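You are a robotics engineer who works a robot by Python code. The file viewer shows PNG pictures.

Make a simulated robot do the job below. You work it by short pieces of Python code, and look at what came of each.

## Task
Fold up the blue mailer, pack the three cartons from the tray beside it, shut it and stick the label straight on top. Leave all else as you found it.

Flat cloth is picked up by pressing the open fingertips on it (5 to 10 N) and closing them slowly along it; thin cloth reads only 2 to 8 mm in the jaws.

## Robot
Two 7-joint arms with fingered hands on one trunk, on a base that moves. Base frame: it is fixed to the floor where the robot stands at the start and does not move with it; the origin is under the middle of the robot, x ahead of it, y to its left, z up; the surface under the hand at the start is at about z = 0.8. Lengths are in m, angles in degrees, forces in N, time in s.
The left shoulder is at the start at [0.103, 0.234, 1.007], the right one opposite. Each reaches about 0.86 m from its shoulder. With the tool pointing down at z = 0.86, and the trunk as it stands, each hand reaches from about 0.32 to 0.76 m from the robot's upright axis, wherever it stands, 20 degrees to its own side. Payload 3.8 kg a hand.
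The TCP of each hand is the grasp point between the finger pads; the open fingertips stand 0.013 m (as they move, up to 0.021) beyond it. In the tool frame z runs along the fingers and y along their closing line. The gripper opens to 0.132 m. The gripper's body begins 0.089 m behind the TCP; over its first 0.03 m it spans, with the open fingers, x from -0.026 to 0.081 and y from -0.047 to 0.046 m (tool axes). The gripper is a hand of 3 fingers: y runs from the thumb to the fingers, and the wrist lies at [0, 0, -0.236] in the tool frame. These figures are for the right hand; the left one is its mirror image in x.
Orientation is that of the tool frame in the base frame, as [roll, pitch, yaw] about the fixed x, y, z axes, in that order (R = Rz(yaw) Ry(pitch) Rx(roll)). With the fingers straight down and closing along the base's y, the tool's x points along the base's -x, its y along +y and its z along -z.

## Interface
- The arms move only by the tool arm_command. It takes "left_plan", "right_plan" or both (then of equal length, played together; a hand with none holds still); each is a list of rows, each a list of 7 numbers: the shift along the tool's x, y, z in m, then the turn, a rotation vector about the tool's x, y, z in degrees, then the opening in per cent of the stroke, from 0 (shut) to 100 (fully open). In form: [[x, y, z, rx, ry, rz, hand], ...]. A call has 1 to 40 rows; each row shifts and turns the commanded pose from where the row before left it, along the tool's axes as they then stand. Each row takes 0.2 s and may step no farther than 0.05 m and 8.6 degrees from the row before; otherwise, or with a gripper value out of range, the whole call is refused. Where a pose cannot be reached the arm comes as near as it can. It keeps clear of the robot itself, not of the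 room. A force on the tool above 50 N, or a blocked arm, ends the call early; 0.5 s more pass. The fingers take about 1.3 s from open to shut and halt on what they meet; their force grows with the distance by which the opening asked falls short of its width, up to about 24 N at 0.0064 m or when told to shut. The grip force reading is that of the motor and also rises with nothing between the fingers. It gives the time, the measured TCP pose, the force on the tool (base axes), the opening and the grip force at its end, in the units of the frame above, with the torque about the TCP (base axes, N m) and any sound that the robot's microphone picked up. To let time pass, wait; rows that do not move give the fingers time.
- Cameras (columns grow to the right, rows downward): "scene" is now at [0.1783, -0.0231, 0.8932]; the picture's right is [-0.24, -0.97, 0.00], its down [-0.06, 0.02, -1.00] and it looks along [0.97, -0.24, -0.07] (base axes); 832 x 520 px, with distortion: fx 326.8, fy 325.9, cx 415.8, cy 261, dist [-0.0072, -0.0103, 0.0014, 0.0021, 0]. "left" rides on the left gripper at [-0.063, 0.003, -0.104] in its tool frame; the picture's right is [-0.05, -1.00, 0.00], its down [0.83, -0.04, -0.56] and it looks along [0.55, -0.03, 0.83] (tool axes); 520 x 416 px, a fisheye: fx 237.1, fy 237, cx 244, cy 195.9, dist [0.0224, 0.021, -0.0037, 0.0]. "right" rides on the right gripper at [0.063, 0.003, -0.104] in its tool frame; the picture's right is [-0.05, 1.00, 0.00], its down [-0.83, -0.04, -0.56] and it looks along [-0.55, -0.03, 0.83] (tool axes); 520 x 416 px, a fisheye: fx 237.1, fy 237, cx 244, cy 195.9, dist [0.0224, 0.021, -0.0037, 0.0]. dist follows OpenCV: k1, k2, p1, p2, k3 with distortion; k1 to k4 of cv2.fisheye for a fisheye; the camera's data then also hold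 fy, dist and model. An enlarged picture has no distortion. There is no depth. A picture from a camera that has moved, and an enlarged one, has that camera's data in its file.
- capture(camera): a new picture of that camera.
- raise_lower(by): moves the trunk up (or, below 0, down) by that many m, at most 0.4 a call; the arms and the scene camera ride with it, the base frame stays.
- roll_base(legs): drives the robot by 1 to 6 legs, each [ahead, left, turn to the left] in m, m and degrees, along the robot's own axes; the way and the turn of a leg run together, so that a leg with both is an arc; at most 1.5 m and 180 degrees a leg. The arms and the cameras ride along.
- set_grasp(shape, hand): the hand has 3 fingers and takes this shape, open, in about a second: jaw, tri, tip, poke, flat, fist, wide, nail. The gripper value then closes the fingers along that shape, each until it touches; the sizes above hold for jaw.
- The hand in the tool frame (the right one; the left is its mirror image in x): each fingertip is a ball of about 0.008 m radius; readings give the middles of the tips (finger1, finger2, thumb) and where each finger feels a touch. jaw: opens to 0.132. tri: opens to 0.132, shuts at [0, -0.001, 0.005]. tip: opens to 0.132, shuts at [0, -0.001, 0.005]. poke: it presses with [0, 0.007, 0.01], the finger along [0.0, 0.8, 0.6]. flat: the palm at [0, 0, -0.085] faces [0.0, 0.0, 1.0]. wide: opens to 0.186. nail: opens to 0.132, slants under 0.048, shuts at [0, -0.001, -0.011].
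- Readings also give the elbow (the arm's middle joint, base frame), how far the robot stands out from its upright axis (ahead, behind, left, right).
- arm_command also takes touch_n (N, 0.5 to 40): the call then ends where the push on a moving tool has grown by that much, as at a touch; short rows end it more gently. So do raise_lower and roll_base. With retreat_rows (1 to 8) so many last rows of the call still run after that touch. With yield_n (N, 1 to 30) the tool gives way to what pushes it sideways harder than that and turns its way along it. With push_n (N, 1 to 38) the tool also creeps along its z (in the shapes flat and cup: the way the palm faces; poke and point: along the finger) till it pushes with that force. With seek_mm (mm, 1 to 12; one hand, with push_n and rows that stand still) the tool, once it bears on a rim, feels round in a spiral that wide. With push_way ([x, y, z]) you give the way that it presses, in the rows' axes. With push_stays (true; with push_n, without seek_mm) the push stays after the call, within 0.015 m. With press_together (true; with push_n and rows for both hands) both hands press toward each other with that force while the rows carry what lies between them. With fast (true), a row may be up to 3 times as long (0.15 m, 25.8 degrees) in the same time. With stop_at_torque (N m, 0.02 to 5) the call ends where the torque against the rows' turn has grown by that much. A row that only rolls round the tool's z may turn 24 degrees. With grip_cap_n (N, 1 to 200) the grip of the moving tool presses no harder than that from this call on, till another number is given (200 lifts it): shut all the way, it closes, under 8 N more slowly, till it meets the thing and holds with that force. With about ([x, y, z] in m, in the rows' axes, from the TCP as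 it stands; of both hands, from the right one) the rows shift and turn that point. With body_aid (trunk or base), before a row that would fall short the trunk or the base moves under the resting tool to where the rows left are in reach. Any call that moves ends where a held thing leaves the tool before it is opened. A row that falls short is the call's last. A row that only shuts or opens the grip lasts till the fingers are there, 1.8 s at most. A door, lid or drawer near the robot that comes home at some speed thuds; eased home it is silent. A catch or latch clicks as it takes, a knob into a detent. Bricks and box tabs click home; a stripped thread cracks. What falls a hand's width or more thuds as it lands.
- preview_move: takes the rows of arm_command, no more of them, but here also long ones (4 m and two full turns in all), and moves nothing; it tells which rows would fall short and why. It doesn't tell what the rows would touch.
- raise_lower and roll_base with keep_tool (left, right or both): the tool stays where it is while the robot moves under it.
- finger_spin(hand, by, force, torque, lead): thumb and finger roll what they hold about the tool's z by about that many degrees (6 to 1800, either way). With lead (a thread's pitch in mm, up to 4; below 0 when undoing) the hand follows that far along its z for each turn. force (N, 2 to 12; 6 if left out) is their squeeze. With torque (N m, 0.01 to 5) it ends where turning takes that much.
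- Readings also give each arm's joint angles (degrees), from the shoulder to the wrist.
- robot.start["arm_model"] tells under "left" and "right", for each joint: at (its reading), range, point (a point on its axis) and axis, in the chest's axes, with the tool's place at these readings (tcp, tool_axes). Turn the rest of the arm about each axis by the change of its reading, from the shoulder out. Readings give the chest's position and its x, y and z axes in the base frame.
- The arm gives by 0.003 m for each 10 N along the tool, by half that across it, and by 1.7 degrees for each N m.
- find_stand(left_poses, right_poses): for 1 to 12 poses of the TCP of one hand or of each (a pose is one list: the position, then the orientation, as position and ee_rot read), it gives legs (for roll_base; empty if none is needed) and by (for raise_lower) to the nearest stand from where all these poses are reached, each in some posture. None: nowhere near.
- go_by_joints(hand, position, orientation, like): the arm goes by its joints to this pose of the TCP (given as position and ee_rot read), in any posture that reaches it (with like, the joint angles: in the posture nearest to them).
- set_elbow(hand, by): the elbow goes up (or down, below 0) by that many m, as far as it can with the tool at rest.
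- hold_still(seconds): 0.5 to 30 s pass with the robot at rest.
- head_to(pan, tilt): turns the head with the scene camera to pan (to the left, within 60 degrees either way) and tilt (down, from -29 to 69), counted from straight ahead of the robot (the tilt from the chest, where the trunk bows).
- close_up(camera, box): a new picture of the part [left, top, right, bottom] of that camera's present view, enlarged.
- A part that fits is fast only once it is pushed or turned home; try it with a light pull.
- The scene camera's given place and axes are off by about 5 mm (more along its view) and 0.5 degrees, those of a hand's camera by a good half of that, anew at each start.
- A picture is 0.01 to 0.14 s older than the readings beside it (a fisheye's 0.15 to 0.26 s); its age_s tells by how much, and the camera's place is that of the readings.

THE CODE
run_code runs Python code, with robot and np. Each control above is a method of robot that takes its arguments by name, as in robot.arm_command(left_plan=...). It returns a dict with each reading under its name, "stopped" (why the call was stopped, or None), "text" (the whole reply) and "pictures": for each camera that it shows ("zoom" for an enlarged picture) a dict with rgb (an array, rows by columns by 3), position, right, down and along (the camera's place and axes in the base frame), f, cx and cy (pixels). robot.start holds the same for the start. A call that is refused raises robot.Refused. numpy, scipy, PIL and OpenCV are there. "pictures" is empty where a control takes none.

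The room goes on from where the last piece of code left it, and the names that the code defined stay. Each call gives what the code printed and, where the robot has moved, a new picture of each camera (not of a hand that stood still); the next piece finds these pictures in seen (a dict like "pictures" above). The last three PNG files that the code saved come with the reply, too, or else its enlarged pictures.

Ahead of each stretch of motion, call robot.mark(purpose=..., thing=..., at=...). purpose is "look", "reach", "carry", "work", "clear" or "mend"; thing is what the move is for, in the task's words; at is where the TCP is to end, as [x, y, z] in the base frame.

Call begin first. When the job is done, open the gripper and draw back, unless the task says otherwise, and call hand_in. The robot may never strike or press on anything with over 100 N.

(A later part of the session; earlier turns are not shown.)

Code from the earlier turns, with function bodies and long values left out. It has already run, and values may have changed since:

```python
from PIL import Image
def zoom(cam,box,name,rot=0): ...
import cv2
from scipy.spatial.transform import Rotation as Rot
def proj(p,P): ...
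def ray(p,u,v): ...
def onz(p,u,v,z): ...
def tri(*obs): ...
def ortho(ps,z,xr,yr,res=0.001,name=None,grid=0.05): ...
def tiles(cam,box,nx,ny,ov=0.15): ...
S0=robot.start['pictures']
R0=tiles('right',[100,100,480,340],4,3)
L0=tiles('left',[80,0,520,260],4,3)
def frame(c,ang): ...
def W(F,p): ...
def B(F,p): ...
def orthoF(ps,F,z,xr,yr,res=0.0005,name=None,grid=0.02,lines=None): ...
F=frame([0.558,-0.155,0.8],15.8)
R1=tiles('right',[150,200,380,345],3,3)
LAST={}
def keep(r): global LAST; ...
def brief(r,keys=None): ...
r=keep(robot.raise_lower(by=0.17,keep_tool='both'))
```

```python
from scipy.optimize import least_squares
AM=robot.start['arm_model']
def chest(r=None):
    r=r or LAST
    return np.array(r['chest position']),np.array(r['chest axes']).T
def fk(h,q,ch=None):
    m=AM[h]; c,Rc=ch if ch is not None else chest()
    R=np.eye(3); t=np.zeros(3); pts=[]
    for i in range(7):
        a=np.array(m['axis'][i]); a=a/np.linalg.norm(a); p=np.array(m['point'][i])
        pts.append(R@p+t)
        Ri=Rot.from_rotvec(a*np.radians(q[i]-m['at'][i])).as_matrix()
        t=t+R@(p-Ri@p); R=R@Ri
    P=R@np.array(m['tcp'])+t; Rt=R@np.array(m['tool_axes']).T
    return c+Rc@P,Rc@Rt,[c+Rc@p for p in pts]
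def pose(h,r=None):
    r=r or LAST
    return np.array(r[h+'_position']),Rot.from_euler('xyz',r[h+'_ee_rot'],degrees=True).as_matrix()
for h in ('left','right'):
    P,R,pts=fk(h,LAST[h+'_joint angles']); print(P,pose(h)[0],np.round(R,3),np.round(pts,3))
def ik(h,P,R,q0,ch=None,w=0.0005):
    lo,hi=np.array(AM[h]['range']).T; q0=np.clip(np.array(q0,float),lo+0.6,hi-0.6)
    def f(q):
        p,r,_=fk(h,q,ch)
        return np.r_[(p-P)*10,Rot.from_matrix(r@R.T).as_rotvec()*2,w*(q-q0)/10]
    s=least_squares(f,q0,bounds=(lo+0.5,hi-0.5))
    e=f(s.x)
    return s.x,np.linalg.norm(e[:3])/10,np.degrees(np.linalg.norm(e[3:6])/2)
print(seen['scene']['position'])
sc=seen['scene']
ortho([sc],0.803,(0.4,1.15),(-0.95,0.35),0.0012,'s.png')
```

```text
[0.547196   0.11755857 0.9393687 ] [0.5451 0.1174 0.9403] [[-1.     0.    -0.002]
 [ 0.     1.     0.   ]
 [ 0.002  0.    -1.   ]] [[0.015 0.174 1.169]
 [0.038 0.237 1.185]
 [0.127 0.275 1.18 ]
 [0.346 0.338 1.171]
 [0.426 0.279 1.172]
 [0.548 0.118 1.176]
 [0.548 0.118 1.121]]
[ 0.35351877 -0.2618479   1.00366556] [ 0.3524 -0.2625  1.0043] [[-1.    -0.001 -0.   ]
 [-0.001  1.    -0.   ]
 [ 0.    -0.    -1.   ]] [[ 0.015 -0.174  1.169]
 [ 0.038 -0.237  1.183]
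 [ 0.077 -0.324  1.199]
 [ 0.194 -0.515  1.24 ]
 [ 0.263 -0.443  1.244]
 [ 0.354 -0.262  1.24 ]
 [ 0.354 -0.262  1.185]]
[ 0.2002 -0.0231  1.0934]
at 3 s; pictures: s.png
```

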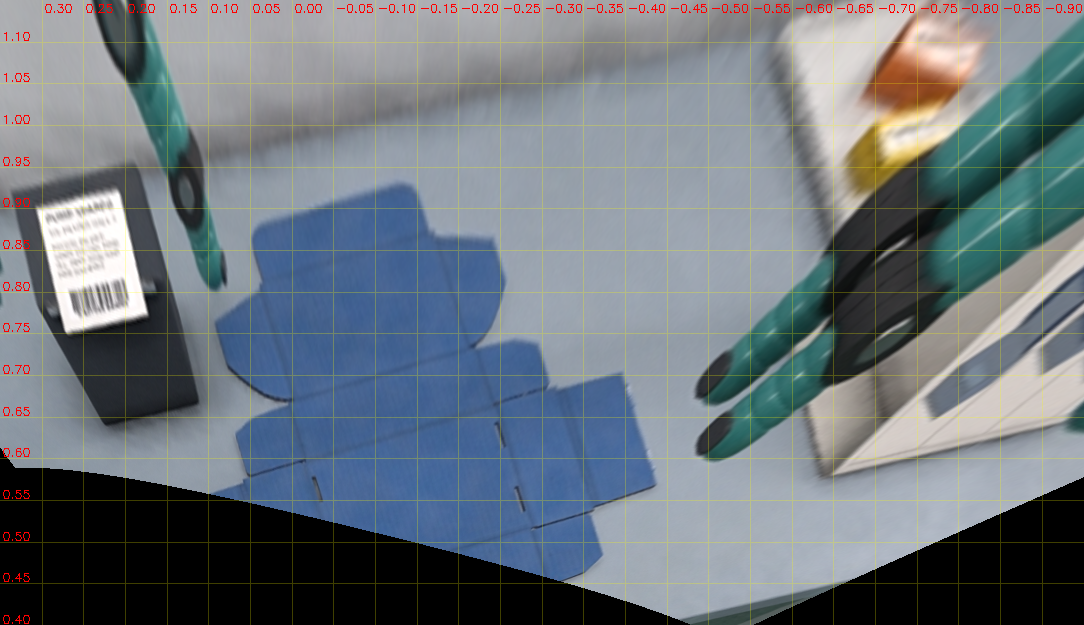

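```python
F=frame([0.559,-0.154,0.8],16.2)
def goto_base(x,y,hd,**kw):
    bx,by,bh=LAST['robot x, y, heading']; a=np.radians(bh)
    d=np.array([x-bx,y-by]); loc=np.array([d[0]*np.cos(a)+d[1]*np.sin(a),-d[0]*np.sin(a)+d[1]*np.cos(a)])
    t=np.radians(hd-bh)
    # a leg's way is along the robot's own (turning) axes: invert the arc
    if abs(t)>1e-3:
        M=np.array([[np.sin(t),-(1-np.cos(t))],[1-np.cos(t),np.sin(t)]])/t
        loc=np.linalg.solve(M,loc)
    return keep(robot.roll_base(legs=[[float(loc[0]),float(loc[1]),float(hd-bh)]],**kw))
st=W(F,[-0.50,0,0])
robot.mark(purpose='reach',thing='blue mailer',at=[0.57,-0.03,0.94])
r=goto_base(st[0],st[1],16.2)
print(r['stopped'],r['robot x, y, heading'],st)
r=keep(robot.head_to(pan=-5,tilt=36))
brief(r)
```

```text
None [0.0811, -0.2991, 16.2] [ 0.07885316 -0.29349555  0.8       ]
stopped: None
time: 8.1
left_position: [0.5735, -0.0281, 0.9408]
left_ee_rot: [180.0, 0.1, -163.7]
left_contact_force: [-0.8, 0.2, -0.7]
left_torque: [-0.02, -0.01, -0.01]
left_finger_gap: 0.1316
left_grasp_force: 0.0
left_shape: jaw
left_fingertips: [[-0.0114, 0.0739, 0.0045], [0.0122, 0.0743, 0.0046], [0.0003, -0.0759, 0.0042]]
left_joint angles: [90.0, 41.8, -68.1, 76.7, -92.8, 91.4, -36.8]
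left_elbow: [0.3168, 0.1257, 1.1727]
right_position: [0.4929, -0.4479, 1.0053]
right_ee_rot: [180.0, 0.1, -163.8]
right_contact_force: [-0.6, 0.1, 0.2]
right_torque: [0.01, 0.01, 0.0]
right_finger_gap: 0.132
right_grasp_force: 0.0
right_shape: jaw
right_fingertips: [[0.011, 0.074, 0.0049], [-0.0119, 0.0736, 0.0057], [0.0001, -0.0759, 0.0036]]
right_joint angles: [84.1, 85.7, -61.9, 128.9, 101.5, -88.8, -26.7]
right_elbow: [0.4113, -0.7362, 1.2428]
trunk travel left (down, up): [-0.469, 0.012]
robot x, y, heading: [0.0812, -0.2993, 16.2]
stands out: [0.633, 0.28, 0.407, 0.583]
chest position: [0.0768, -0.2953, 1.1733]
chest axes: [[0.9439, 0.2763, -0.1811], [-0.281, 0.9597, 0.0], [0.1738, 0.0509, 0.9835]]
head pan, tilt: [-4.9, 35.9]
at 8 s; pictures: scene, right, left
```

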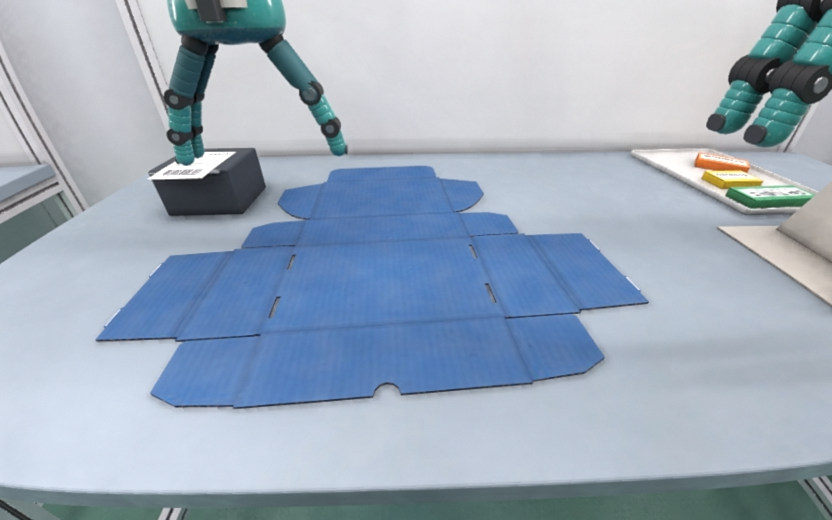

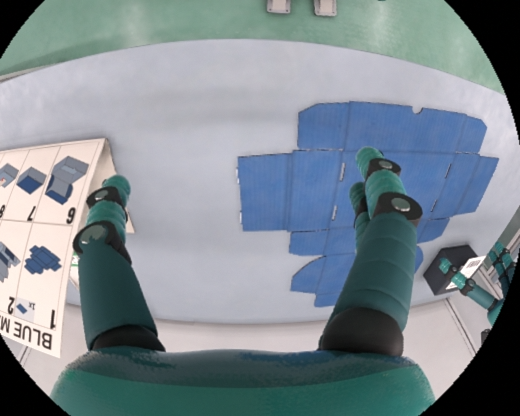

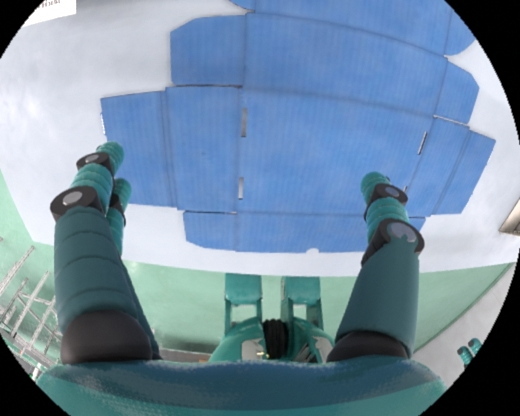

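```python
S1=dict(seen)
T1=tiles('scene',[80,150,670,420],4,2)
R2=tiles('right',[225,90,510,315],3,3)
L2=tiles('left',[90,0,500,260],3,3)
orthoF([S1['scene']]+T1,F,0.003,(-0.17,0.40),(-0.30,0.30),0.0005,'s.png')
orthoF([S1['right']]+R2,F,0.003,(-0.17,0.40),(-0.30,0.30),0.0005,'r.png')
orthoF([S1['left']]+L2,F,0.003,(-0.17,0.25),(-0.30,0.30),0.0005,'l.png')
print(S1['scene']['position'],B(F,S1['scene']['position']))
```

```text
[ 0.2746 -0.2462  1.04  ] [-0.2988305  -0.00919401  0.24      ]
at 8 s; pictures: s.png, r.png, l.png
```

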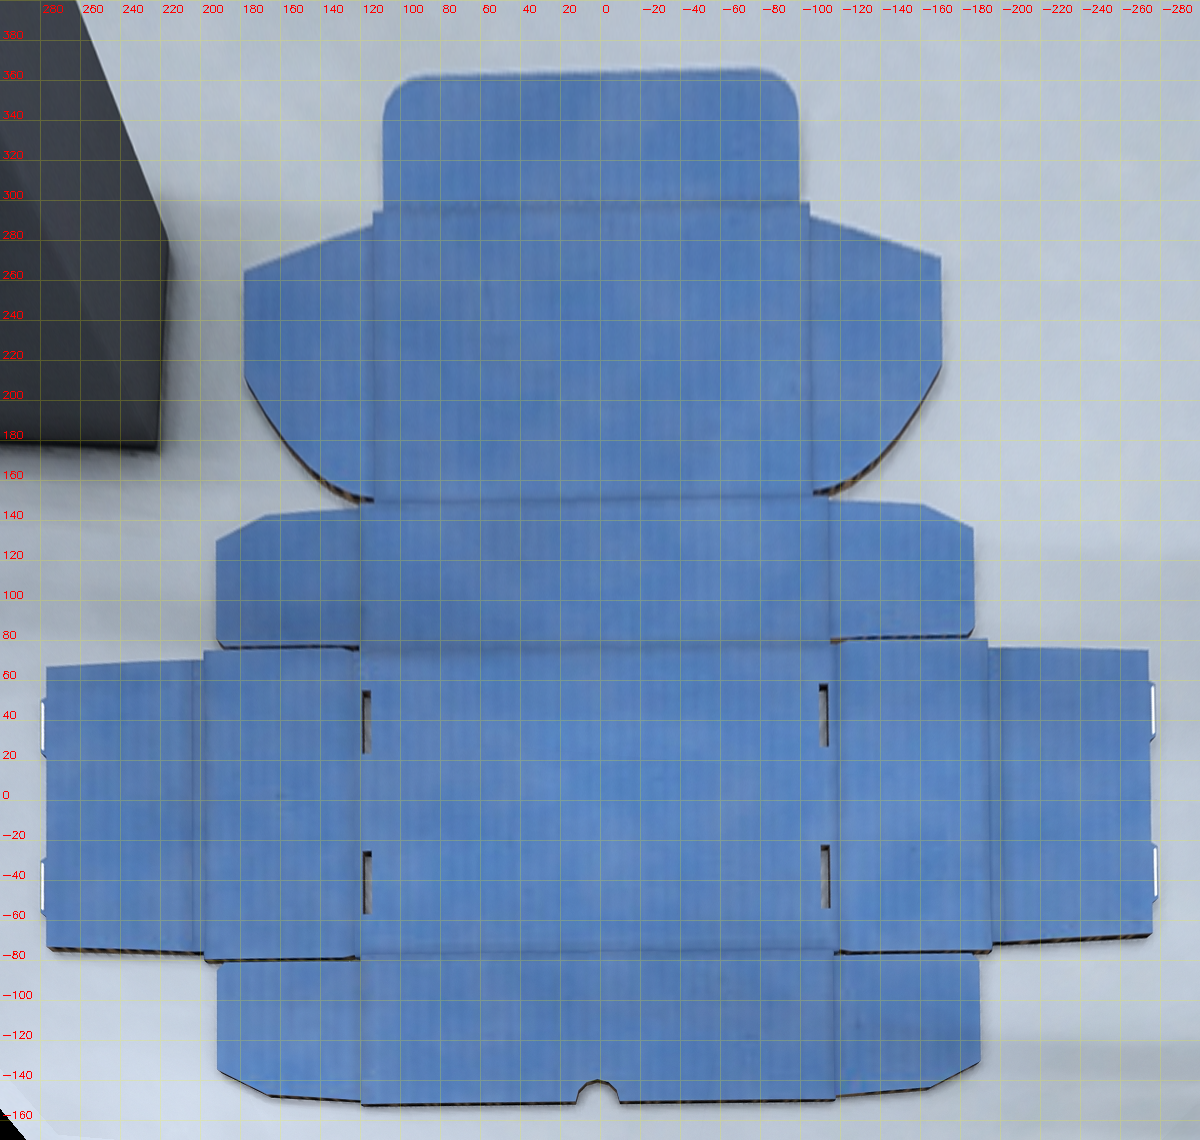

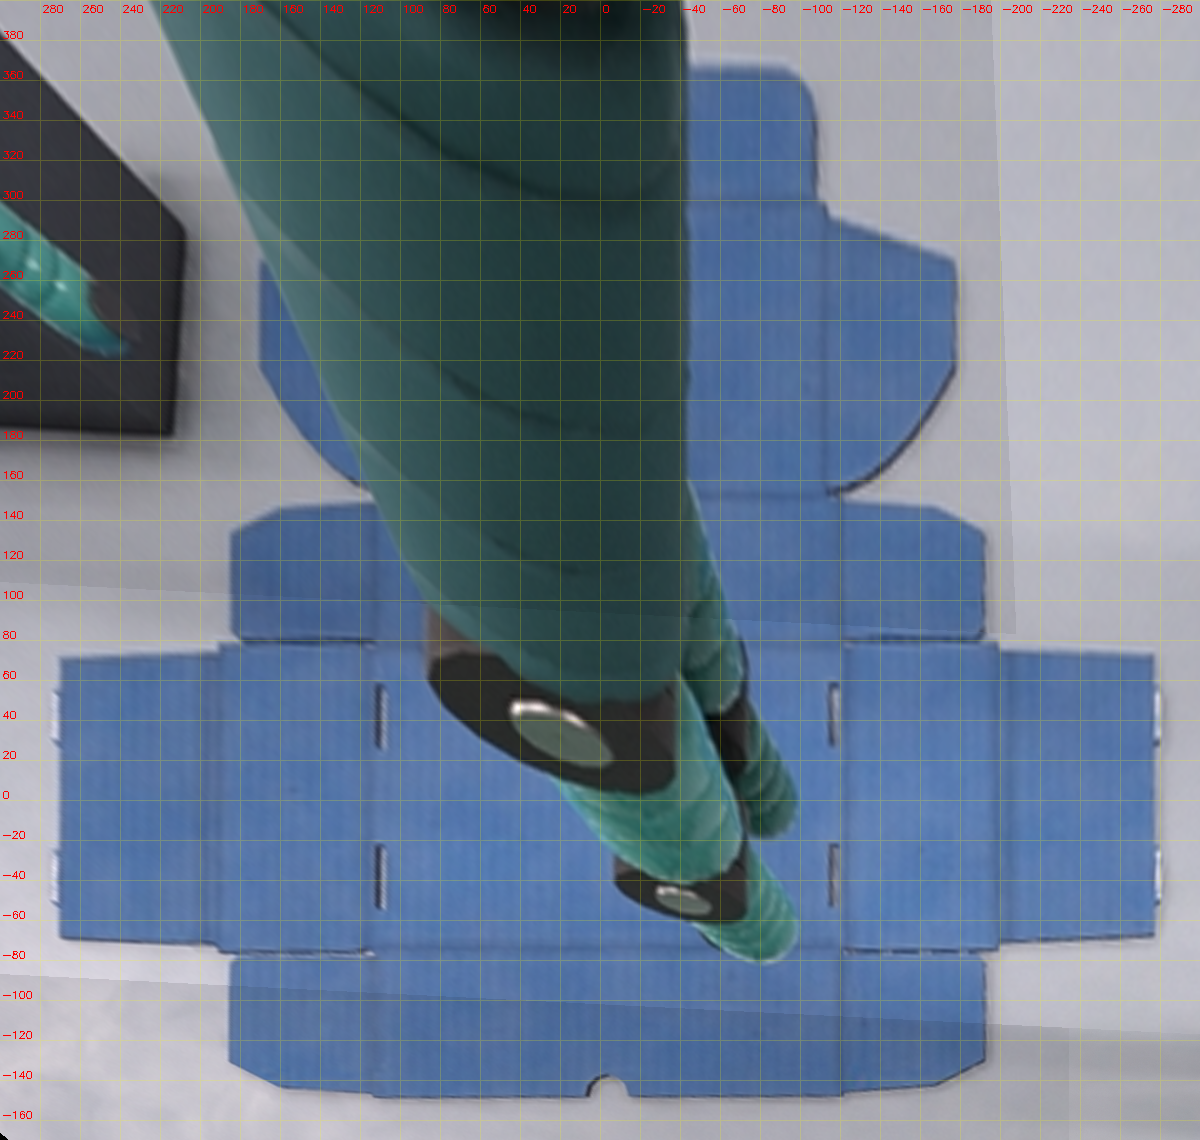

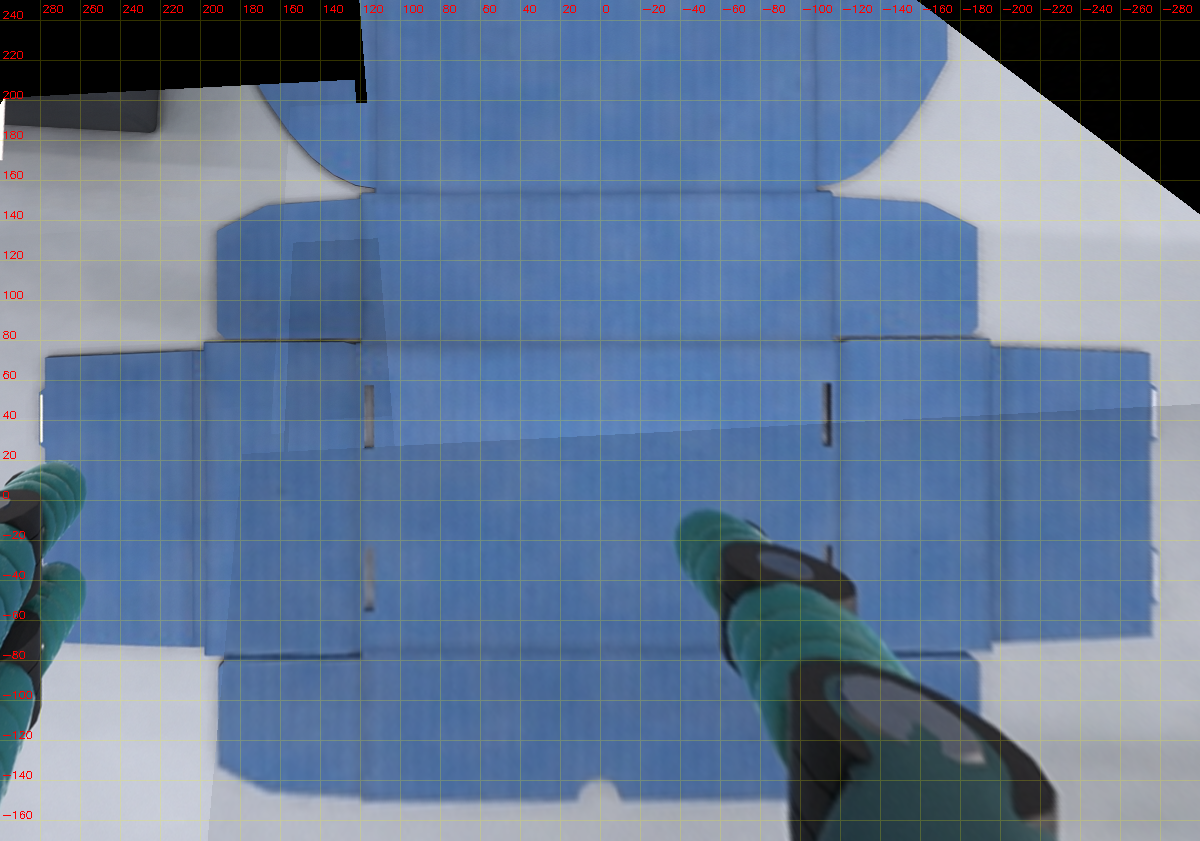

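```python
from scipy.spatial.transform import Slerp
def rx(a): return Rot.from_euler('x',a,degrees=True).as_matrix()
def ry(a): return Rot.from_euler('y',a,degrees=True).as_matrix()
def rz(a): return Rot.from_euler('z',a,degrees=True).as_matrix()
DOWN=np.array([[-1,0,0],[0,1,0],[0,0,-1.]])
def eul(R): return [float(v) for v in Rot.from_matrix(R).as_euler('xyz',degrees=True)]
def bp(h,r=None):
    P,R=pose(h,r); return B(F,P),F['R'].T@R
def ikb(h,p,R,q0=None,ch=None):
    return ik(h,W(F,p),F['R']@R,q0 if q0 is not None else LAST[h+'_joint angles'],ch)
def show(h,p,R,q0=None,ch=None):
    q,ep,er=ikb(h,p,R,q0,ch); el=B(F,fk(h,q,ch)[2][3])
    print(h,np.round(p,3),np.round(q),'err %.4f %.1f'%(ep,er),'elbow',np.round(el,2)); return q
ql=LAST['left_joint angles']
for yaw in (0,45,90,135,180):
    ql=show('left',[0,0.06,0.016],rz(yaw)@DOWN,ql)
ql=LAST['left_joint angles']
for yaw in (-45,-90,-135,-180):
    ql=show('left',[0,0.06,0.016],rz(yaw)@DOWN,ql)
qr=LAST['right_joint angles']
for p,R in [([-0.13,-0.07,0.01],ry(-10)@rz(90)@DOWN),([-0.02,-0.07,0.07],ry(-10)@rz(90)@DOWN),([0,-0.16,0.05],rz(90)@DOWN),([0.15,-0.13,0.01],rx(10)@DOWN),([0,-0.26,0.01],rx(10)@DOWN),([0,-0.1,0.15],rx(10)@DOWN)]:
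    show('right',p,R,qr)
for p,R in [([-0.13,-0.07,0.01],ry(-10)@rz(-90)@DOWN),([0,-0.16,0.05],rz(-90)@DOWN)]:
    show('right',p,R,qr)
```

```text
left [0.    0.06  0.016] [  81.   33.  -74.   81. -103.   82.  -26.] err 0.0000 0.0 elbow [-0.16  0.31  0.3 ]
left [0.    0.06  0.016] [  78.   33.  -71.   81. -105.   84.   18.] err 0.0000 0.0 elbow [-0.16  0.31  0.29]
left [0.    0.06  0.016] [  76.   32.  -67.   81. -108.   87.   62.] err 0.0000 0.0 elbow [-0.16  0.31  0.28]
left [0.    0.06  0.016] [  73.   30.  -62.   81. -112.   90.  106.] err 0.0000 0.0 elbow [-0.17  0.31  0.26]
left [0.    0.06  0.016] [  70.   28.  -56.   81. -117.   94.  149.] err 0.0000 0.0 elbow [-0.17  0.3   0.24]
left [0.    0.06  0.016] [  82.   34.  -77.   81. -101.   80.  -71.] err 0.0000 0.0 elbow [-0.15  0.31  0.31]
left [0.    0.06  0.016] [  84.   34.  -79.   81.  -99.   78. -116.] err 0.0000 0.0 elbow [-0.15  0.31  0.32]
left [0.    0.06  0.016] [  85.   34.  -81.   81.  -98.   77. -160.] err 0.0000 0.0 elbow [-0.15  0.31  0.32]
left [0.    0.06  0.016] [ 120.   26. -135.   99.  -90.   29. -171.] err 0.0189 14.0 elbow [-0.15  0.22  0.49]
right [-0.13 -0.07  0.01] [ 83.  43. -89. 120.  62. -76. -80.] err 0.0000 0.0 elbow [-0.16 -0.36  0.33]
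right [-0.02 -0.07  0.07] [  89.   43.  -82.  101.   75.  -77. -101.] err 0.0000 0.0 elbow [-0.15 -0.35  0.36]
right [ 0.   -0.16  0.05] [  83.   50.  -77.   91.   84.  -79. -121.] err 0.0000 0.0 elbow [-0.18 -0.39  0.35]
right [ 0.15 -0.13  0.01] [ 89.  16. -85.  11. 109. -73. -81.] err 0.0026 0.8 elbow [-0.15 -0.2   0.31]
right [ 0.   -0.26  0.01] [ 69.  63. -70.  89.  90. -68. -52.] err 0.0000 0.0 elbow [-0.24 -0.47  0.32]
right [ 0.   -0.1   0.15] [ 88.  51. -68.  93.  94. -82. -30.] err 0.0000 0.0 elbow [-0.17 -0.39  0.38]
right [-0.13 -0.07  0.01] [ 60.  37. -64. 120.  51. -97.  86.] err 0.0000 0.0 elbow [-0.21 -0.37  0.22]
right [ 0.   -0.16  0.05] [ 79.  50. -71.  91.  81. -83.  58.] err 0.0000 0.0 elbow [-0.18 -0.39  0.33]
at 8 s; pictures: none, as the robot has not moved
```

```python
CMD={}
def cur(h):
    return bp(h)
def rows_from(p0,R0,poses):
    rows=[]; p=p0.copy(); R=R0.copy()
    for (pn,Rn,g) in poses:
        d=R.T@(np.asarray(pn)-p); rv=np.degrees(Rot.from_matrix(R.T@Rn).as_rotvec())
        rows.append([float(v) for v in np.r_[d,rv,g]]); p=np.asarray(pn,float); R=Rn
    return rows
OPEN={'left':100.,'right':100.}
def interp(p0,R0,g0,wps,step=0.035,rstep=7.5,n=None):
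    # wps: list of (p,R,g); piecewise-linear with equal time share by need
    segs=[]; p,R,g=p0,R0,g0
    for (pn,Rn,gn) in wps:
        pn=p if pn is None else np.asarray(pn,float); Rn=R if Rn is None else Rn; gn=g if gn is None else gn
        need=max(np.linalg.norm(pn-p)/step,np.degrees(Rot.from_matrix(R.T@Rn).magnitude())/rstep,abs(gn-g)/25,1e-6)
        segs.append((p,R,g,pn,Rn,gn,need)); p,R,g=pn,Rn,gn
    ns=[max(1,int(np.ceil(s[6]-1e-6))) for s in segs]
    if n is not None:
        while sum(ns)<n:
            i=int(np.argmax([s[6]/k for s,k in zip(segs,ns)])); ns[i]+=1
    out=[]
    for (pa,Ra,ga,pb,Rb,gb,_),k in zip(segs,ns):
        rv=Rot.from_matrix(Ra.T@Rb).as_rotvec()
        for i in range(1,k+1):
            t=i/k; out.append((pa+(pb-pa)*t,Ra@Rot.from_rotvec(rv*t).as_matrix(),ga+(gb-ga)*t))
    return out
def plan(left=None,right=None,step=0.035,rstep=7.5,still=0):
    W_={'left':left,'right':right}; P={}
    hs=[h for h in W_ if W_[h] is not None]
    n=max(len(interp(*cur(h),OPEN[h],W_[h],step,rstep)) for h in hs)
    for h in hs:
        ps=interp(*cur(h),OPEN[h],W_[h],step,rstep,n)
        ps+= [ps[-1]]*still
        P[h+'_plan']=rows_from(*cur(h),ps)
    return P
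def status(r=None,hs=('left','right')):
    r=r or LAST
    print('t',r['time'],'stopped:',r['stopped'])
    for h in hs:
        p,R=bp(h,r); f=F['R'].T@np.array(r[h+'_contact_force']); tq=F['R'].T@np.array(r[h+'_torque'])
        print(' ',h,'p',np.round(p*1000,1),'z',np.round(R[:,2],2),'y',np.round(R[:,1],2),'F',np.round(f,1),'T',np.round(tq,2),'gap',r[h+'_finger_gap'],'grip',r[h+'_grasp_force'],'q',np.round(r[h+'_joint angles']).astype(int))
    known=set(robot.start.keys())
    for k in r:
        if k not in known: print('  ',k,':',r[k])
    for l in r['text'].split('\n'):
        if l.split(':')[0] not in r: print('  >',l)
def tips(h,r=None):
    r=r or LAST; p,R=bp(h,r); return p+np.array(r[h+'_fingertips'])@R.T
def move(left=None,right=None,step=0.035,rstep=7.5,still=0,quiet=False,**kw):
    P=plan(left,right,step,rstep,still)
    r=keep(robot.arm_command(**P,**kw))
    for k in P: OPEN[k[:-5]]=P[k][-1][6]
    if not quiet: status(r,[k[:-5] for k in P])
    return r
def prev(left=None,right=None,step=0.035,rstep=7.5):
    P=plan(left,right,step,rstep); r=robot.preview_move(**P); print(len(list(P.values())[0]),'rows;',r['text'])
def mark(purpose,thing,p): robot.mark(purpose=purpose,thing=thing,at=[float(v) for v in W(F,p)])
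RH_L=ry(-12)@rz(180)@DOWN
RF=ry(-12)@rz(90)@DOWN
wl=[([0.03,0.09,0.11],ry(-6)@rz(90)@DOWN,75),([0.015,0.06,0.04],RH_L,53)]
wr=[([-0.135,-0.075,0.045],RF,30)]
prev(wl,wr)
```

```text
26 rows; every row is in reach
left fingertips at the last pose, as now bent (base frame): [[0.567, -0.166, 0.834], [0.59, -0.159, 0.839], [0.536, -0.02, 0.838]]
right fingertips at the last pose, as now bent (base frame): [[0.386, -0.295, 0.824], [0.379, -0.272, 0.824], [0.522, -0.242, 0.856]]
at 8 s; pictures: scene
```

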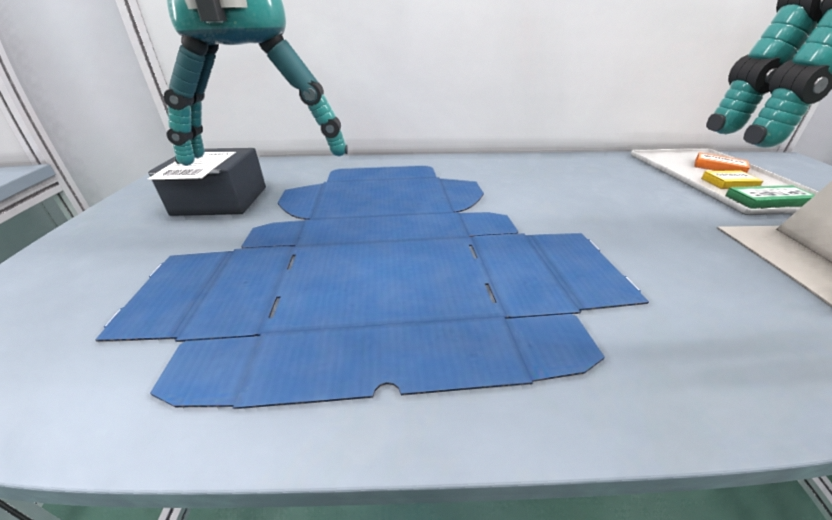

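```python
mark('reach','blue mailer',[-0.135,-0.075,0.045])
r=keep(robot.set_grasp(shape='nail',hand='right'))
print(r['right_fingertips'],r['right_finger_gap'])
r=move(wl,wr)
print(r['right_fingertips'],r['left_fingertips'])
print(np.round(tips('left')*1000,1),np.round(tips('right')*1000,1))
```

```text
[[0.011, 0.074, 0.0049], [-0.0119, 0.0736, 0.0057], [0.0001, -0.0759, 0.0036]] 0.132
t 14.5 stopped: None
  left p [15.6 60.5 40.5] z [ 0.2   0.01 -0.98] y [ 0.01 -1.   -0.01] F [0.3 0.6 0.9] T [-0.03 -0.02 -0.03] gap 0.0697 grip 0.1 q [  73   34  -62   91 -121   88  158]
  right p [-133.8  -75.4   43.2] z [ 0.21 -0.   -0.98] y [-0.98 -0.   -0.21] F [-0.7  0.1  0.4] T [0.02 0.   0.01] gap 0.0399 grip 0.1 q [ 82  45 -82 125  61 -84 -80]
   left joints allow a turn about the tool's z of : [340.0, -40.0]
   right joints allow a turn about the tool's z of : [270.0, -140.0]
[[0.0118, 0.0285, -0.0106], [-0.0119, 0.0276, -0.0111], [0.0, -0.0283, -0.0122]] [[-0.0117, 0.0436, 0.0049], [0.0127, 0.0431, 0.0046], [-0.0004, -0.0437, 0.004]]
[[  5.4  16.9  33.1]
 [ 29.3  17.5  38.4]
 [ 15.8 104.3  36.7]] [[-163.9  -87.2   47.5]
 [-163.2  -63.5   48.1]
 [-108.8  -75.3   61.1]]
at 15 s; pictures: scene, right, left
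```

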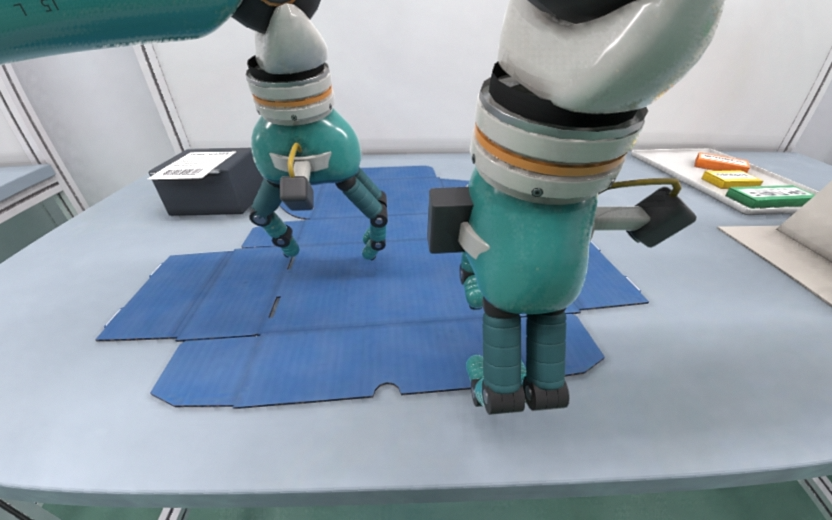

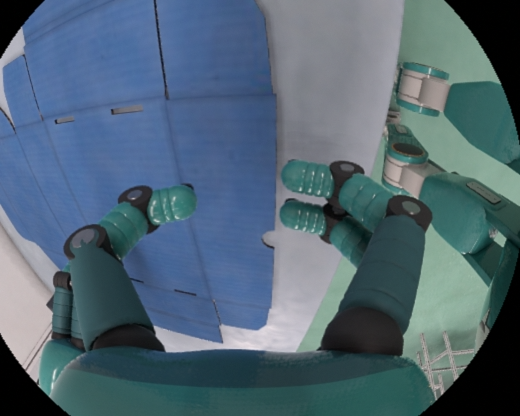

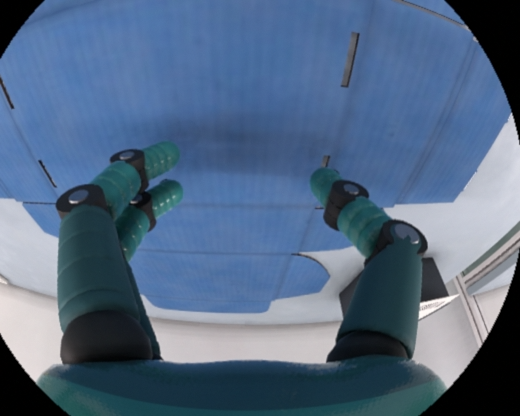

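```python
def toolview(h,ps,x,yr=(-0.1,0.1),zr=(-0.1,0.03),res=0.0002,name='a.png'):
    P0,R=pose(h)
    ys=np.arange(yr[0],yr[1],res); zs=np.arange(zr[0],zr[1],res)
    Z,Y=np.meshgrid(zs,ys,indexing='ij'); P=P0+np.stack([np.full_like(Y,x),Y,Z],-1)@R.T
    out=np.zeros(Y.shape+(3,),np.uint8)
    for p in ps:
        uv=proj(p,P).astype(np.float32); im=cv2.remap(p['rgb'],uv[...,0],uv[...,1],cv2.INTER_CUBIC)
        hh,w=p['rgb'].shape[:2]; ok=(uv[...,0]>1)&(uv[...,0]<w-2)&(uv[...,1]>1)&(uv[...,1]<hh-2); out[ok]=im[ok]
    o=out.copy()
    for y in np.arange(np.ceil(yr[0]*100)/100,yr[1],0.01):
        c=int(round((y-yr[0])/res)); cv2.line(o,(c,0),(c,o.shape[0]),(255,255,0),1); [cv2.putText(i,'%d'%round(y*1000),(c+2,12),0,0.4,(255,0,0),1) for i in (o,out)]
    for z in np.arange(np.ceil(zr[0]*100)/100,zr[1],0.01):
        c=int(round((z-zr[0])/res)); cv2.line(o,(0,c),(o.shape[1],c),(255,255,0),1); [cv2.putText(i,'%d'%round(z*1000),(2,c-2),0,0.4,(255,0,0),1) for i in (o,out)]
    Image.fromarray((0.75*out+0.25*o).astype(np.uint8)).save(name)
tr=tiles('right',[50,140,450,360],3,2)
toolview('right',[seen['right']]+tr,0.012,name='a.png')
tl=tiles('left',[50,130,450,360],3,2)
toolview('left',[seen['left']]+tl,-0.012,name='b.png')
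p=zoom('scene',[440,240,600,430],'c.png')
```

```text
at 15 s; pictures: a.png, b.png, c.png
```

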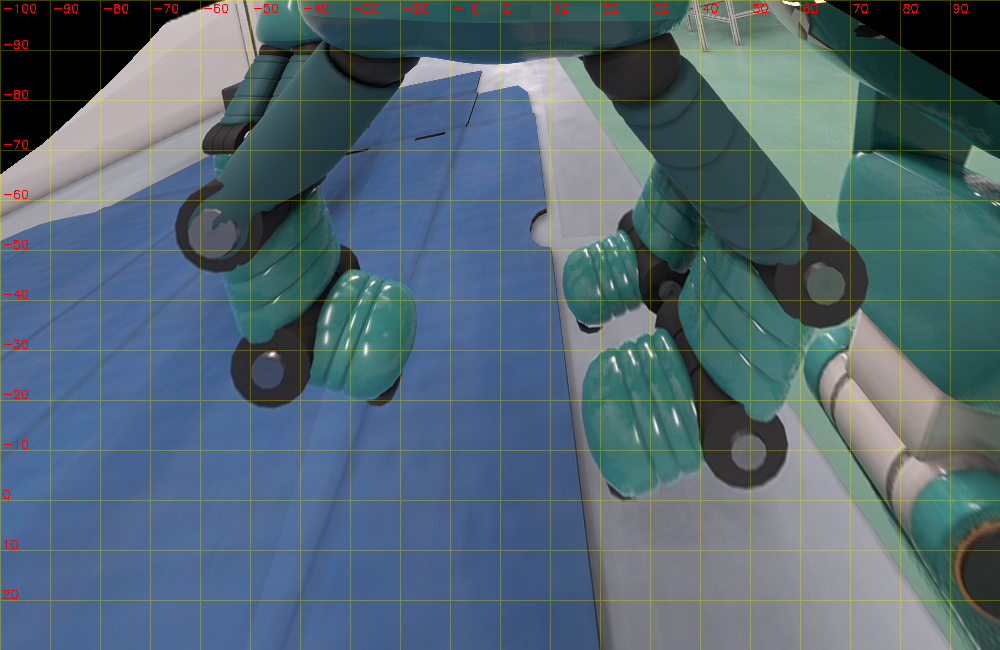

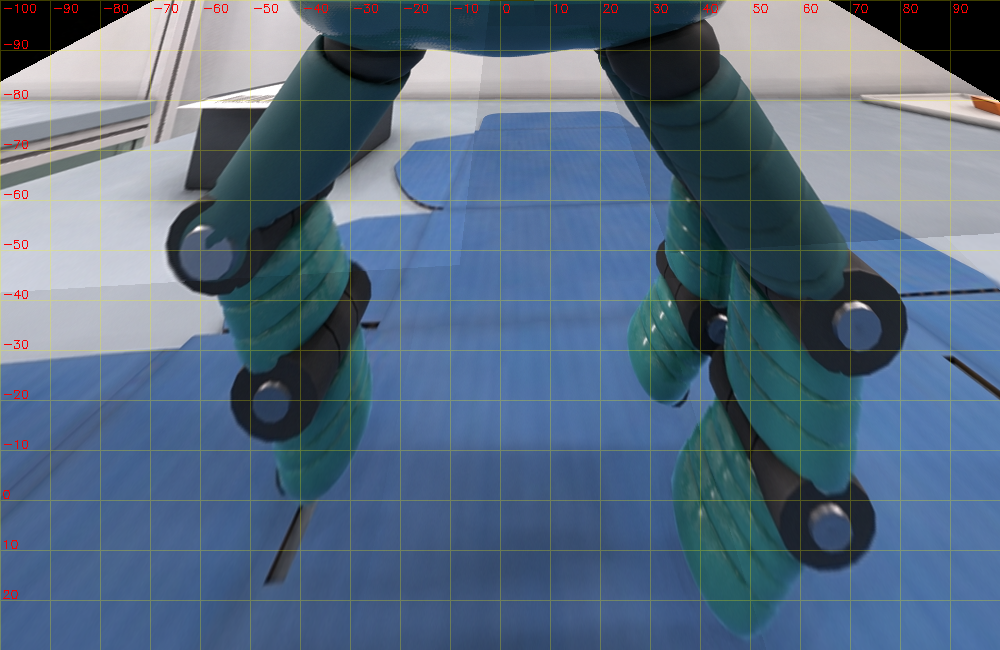

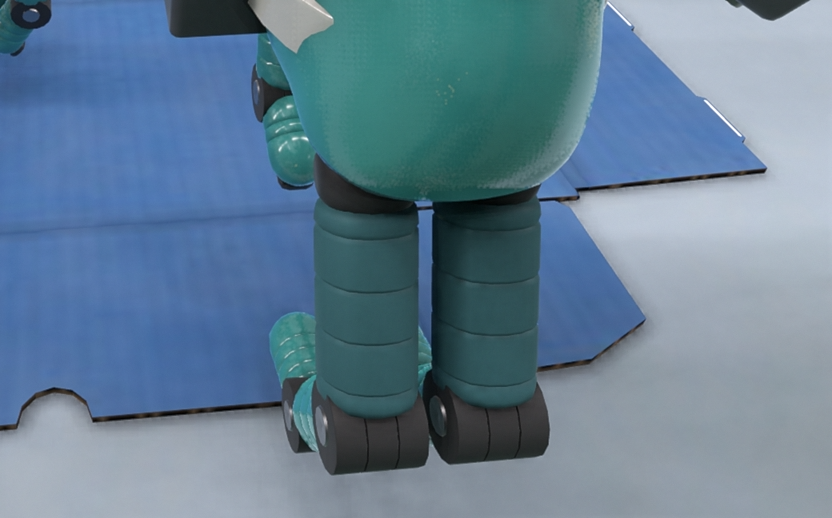

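```python
RH_L=rx(-2.2)@ry(-12)@rz(180)@DOWN
mark('reach','blue mailer',[0.015,0.06,0.016])
r=move(left=[([0.015,0.06,0.019],RH_L,None)],right=[([-0.129,-0.075,0.013],RF,None)],step=0.012)
print(np.round(tips('left')*1000,1),np.round(tips('right')*1000,1))
mark('work','blue mailer',[0.015,0.06,0.015])
r=move(left=[(None,None,None)],still=4,push_n=14,push_stays=True,push_way=[float(v) for v in cur('left')[1].T@np.array([0,0,-1.])])
print(np.round(tips('left')*1000,1))
mark('reach','blue mailer',[-0.129,-0.075,0.006])
r=move(right=[([-0.129,-0.075,0.002],RF,None)],step=0.002,touch_n=2)
print(np.round(tips('right')*1000,1))
status()
```

```text
t 15.6 stopped: None
  left p [13.7 60.  20.5] z [ 0.21 -0.04 -0.98] y [-0.   -1.    0.04] F [ 0.2  0.6 -0.9] T [-0.02  0.01  0.01] gap 0.0697 grip 0.1 q [  70   34  -62   91 -122   84  157]
  right p [-130.4  -75.4   14.5] z [ 0.2  -0.   -0.98] y [-0.98 -0.   -0.2 ] F [-0.2  0.2 -0.6] T [-0.01 -0.01  0.  ] gap 0.0398 grip 0.1 q [ 79  43 -84 122  58 -81 -81]
   left joints allow a turn about the tool's z of : [340.0, -40.0]
   right joints allow a turn about the tool's z of : [280.0, -140.0]
[[  3.2  16.1  15.2]
 [ 27.   16.8  20.6]
 [ 14.2 103.4  14.6]] [[-160.5  -87.2   19.1]
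 [-159.7  -63.5   19.7]
 [-105.2  -75.4   32.2]]
t 17.0 stopped: None
  left p [15.3 59.2 20. ] z [ 0.22 -0.04 -0.98] y [-0.   -1.    0.04] F [-0.9  1.4 15.1] T [0.37 0.07 0.05] gap 0.0702 grip 0.0 q [  70   34  -63   91 -123   84  158]
   left_mean force : [0.04, 0.67, 12.79]
   left_still pressing with : 14
   left_touch : [[-0.0158, 0.0444, 0.0143], None, [-0.0053, -0.0501, 0.0127]]
   right_mean force : [-0.02, 0.03, -0.05]
   left joints allow a turn about the tool's z of : [340.0, -40.0]
[[  4.9  15.4  14.2]
 [ 28.7  16.   19.8]
 [ 16.4 104.3  14.7]]
t 18.9 stopped: None
  right p [-128.6  -74.7    3.7] z [ 0.21 -0.   -0.98] y [-0.98 -0.   -0.21] F [0.2 0.1 0.2] T [-0.01  0.03  0.  ] gap 0.0398 grip 0.1 q [ 78  43 -85 120  57 -80 -82]
   left_still pressing with : 14
   left_touch : [[-0.016, 0.045, 0.0144], None, [-0.0054, -0.0491, 0.0134]]
   right joints allow a turn about the tool's z of : [290.0, -140.0]
[[-158.7  -86.5    8.2]
 [-158.   -62.8    8.8]
 [-103.5  -74.6   21.5]]
t 18.9 stopped: None
  left p [15.3 59.6 19.9] z [ 0.21 -0.04 -0.98] y [-0.   -1.    0.04] F [ 0.2  1.6 12. ] T [0.31 0.06 0.01] gap 0.0696 grip 0.1 q [  70   34  -63   91 -123   84  157]
  right p [-128.6  -74.7    3.7] z [ 0.21 -0.   -0.98] y [-0.98 -0.   -0.21] F [0.2 0.1 0.2] T [-0.01  0.03  0.  ] gap 0.0398 grip 0.1 q [ 78  43 -85 120  57 -80 -82]
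   left_still pressing with : 14
   left_touch : [[-0.016, 0.045, 0.0144], None, [-0.0054, -0.0491, 0.0134]]
   right joints allow a turn about the tool's z of : [290.0, -140.0]
at 19 s; pictures: scene, right, left
```

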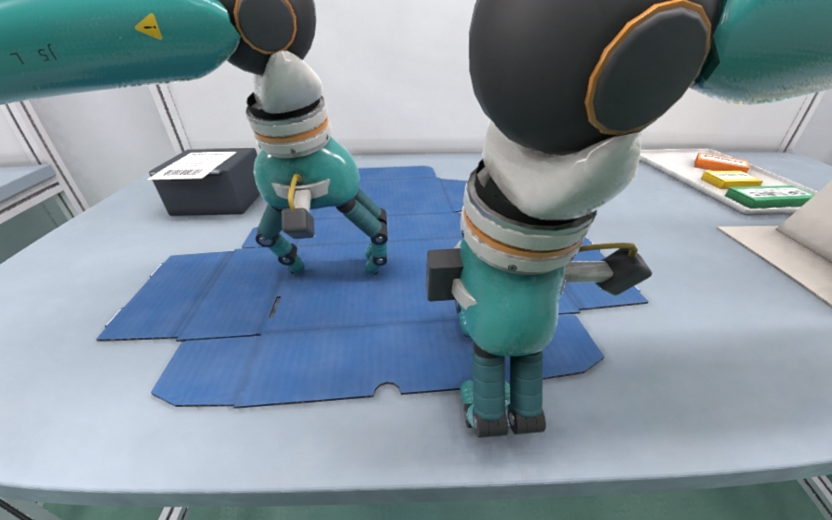

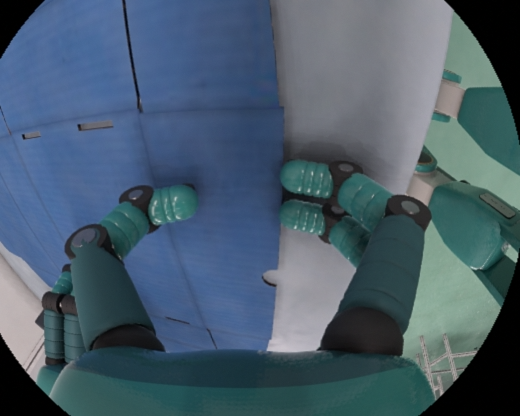

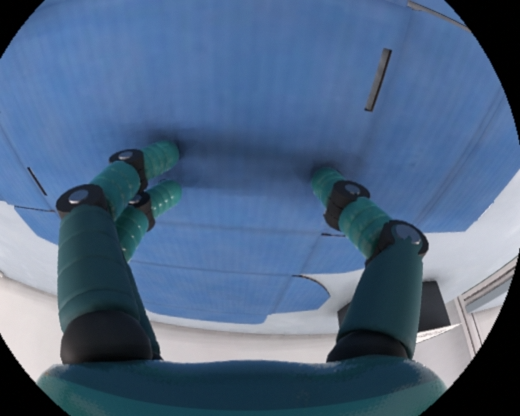

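```python
p=zoom('scene',[440,360,560,445],'a.png')
p=zoom('right',[260,145,360,245],'b.png')
p=zoom('scene',[270,220,400,290],'c.png')
```

```text
at 19 s; pictures: a.png, b.png, c.png
```

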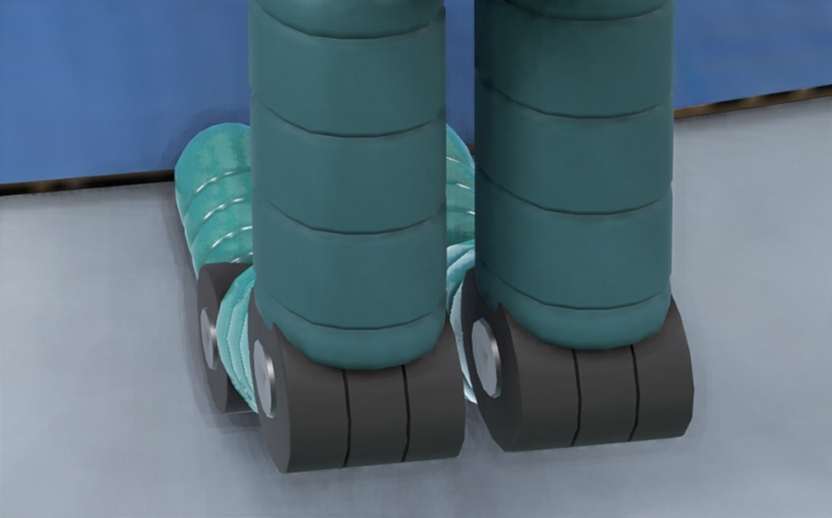

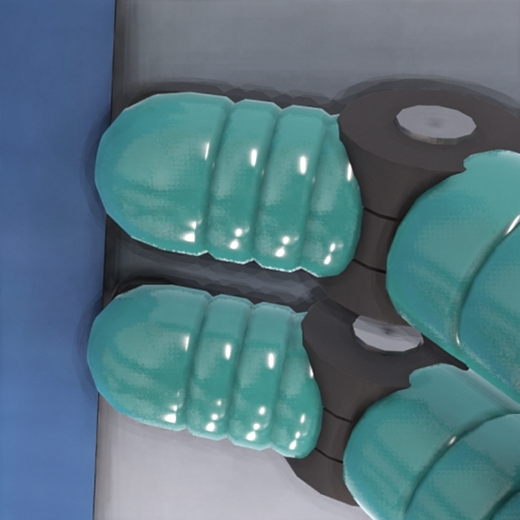

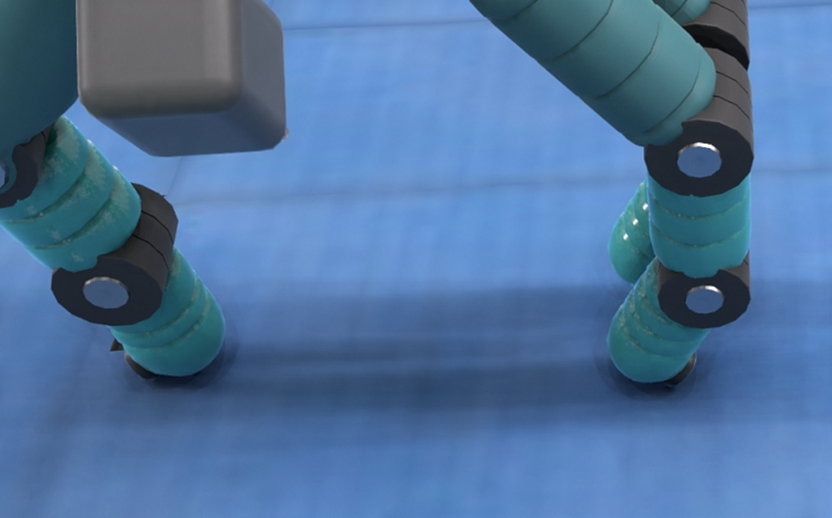

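```python
r=move(right=[([-0.1286,-0.075,-0.006],RF,None)],step=0.002,touch_n=2)
print(np.round(tips('right')*1000,1))
```

```text
t 19.8 stopped: stopped in row 2 (right hand): the force on the tool changed by as much as was asked; the commanded pose now lies on the row's line, as far along as the tool got
  right p [-128.2  -74.9    3.6] z [ 0.21 -0.   -0.98] y [-0.98 -0.   -0.21] F [ 0.2 -0.4 -0.2] T [-0.01  0.   -0.04] gap 0.0402 grip 0.2 q [ 78  43 -85 120  57 -80 -82]
   left_still pressing with : 14
   left_touch : [[-0.0156, 0.0439, 0.0144], None, [-0.005, -0.0497, 0.0122]]
   right joints allow a turn about the tool's z of : [290.0, -140.0]
   stopped in row 2 (right hand) : the force on the tool changed by as much as was asked; the commanded pose now lies on the row's line, as far along as the tool got
[[-158.2  -86.8    8.1]
 [-157.5  -63.1    8.7]
 [-103.   -74.8   21.4]]
at 20 s; pictures: scene
```

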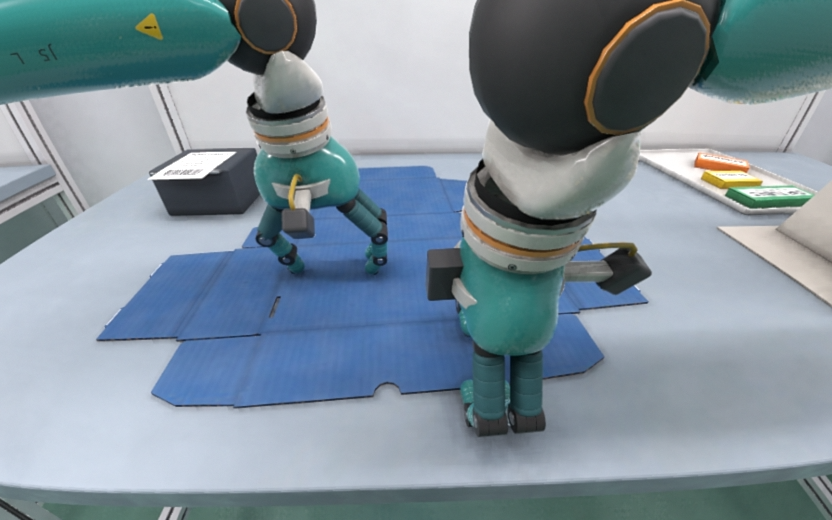

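```python
mark('work','front wall of the blue mailer',[-0.12,-0.075,0.0035])
r=move(right=[([-0.112,-0.075,0.0033],RF,None)],step=0.002,touch_n=3)
print(np.round(tips('right')*1000,1))
p=zoom('right',[260,145,360,245],'b.png')
p=zoom('scene',[400,340,560,445],'a.png')
```

```text
t 20.8 stopped: stopped in row 3 (right hand): the force on the tool changed by as much as was asked; the commanded pose now lies on the row's line, as far along as the tool got
  right p [-128.2  -74.4    3.4] z [ 0.21 -0.   -0.98] y [-0.98 -0.   -0.21] F [-0.5 -0.7  2. ] T [-0.02  0.05 -0.01] gap 0.0401 grip 0.0 q [ 78  43 -85 120  57 -80 -82]
   left_still pressing with : 14
   left_touch : [[-0.0158, 0.045, 0.0134], None, [-0.0048, -0.0491, 0.0135]]
   right_touch : [[0.0117, 0.0276, -0.0025], [-0.0121, 0.027, -0.0036], None]
   right joints allow a turn about the tool's z of : [290.0, -140.0]
   stopped in row 3 (right hand) : the force on the tool changed by as much as was asked; the commanded pose now lies on the row's line, as far along as the tool got
[[-157.3  -86.5    8.3]
 [-156.9  -62.7    8.4]
 [-103.1  -74.3   21.2]]
at 21 s; pictures: scene, b.png, a.png
```

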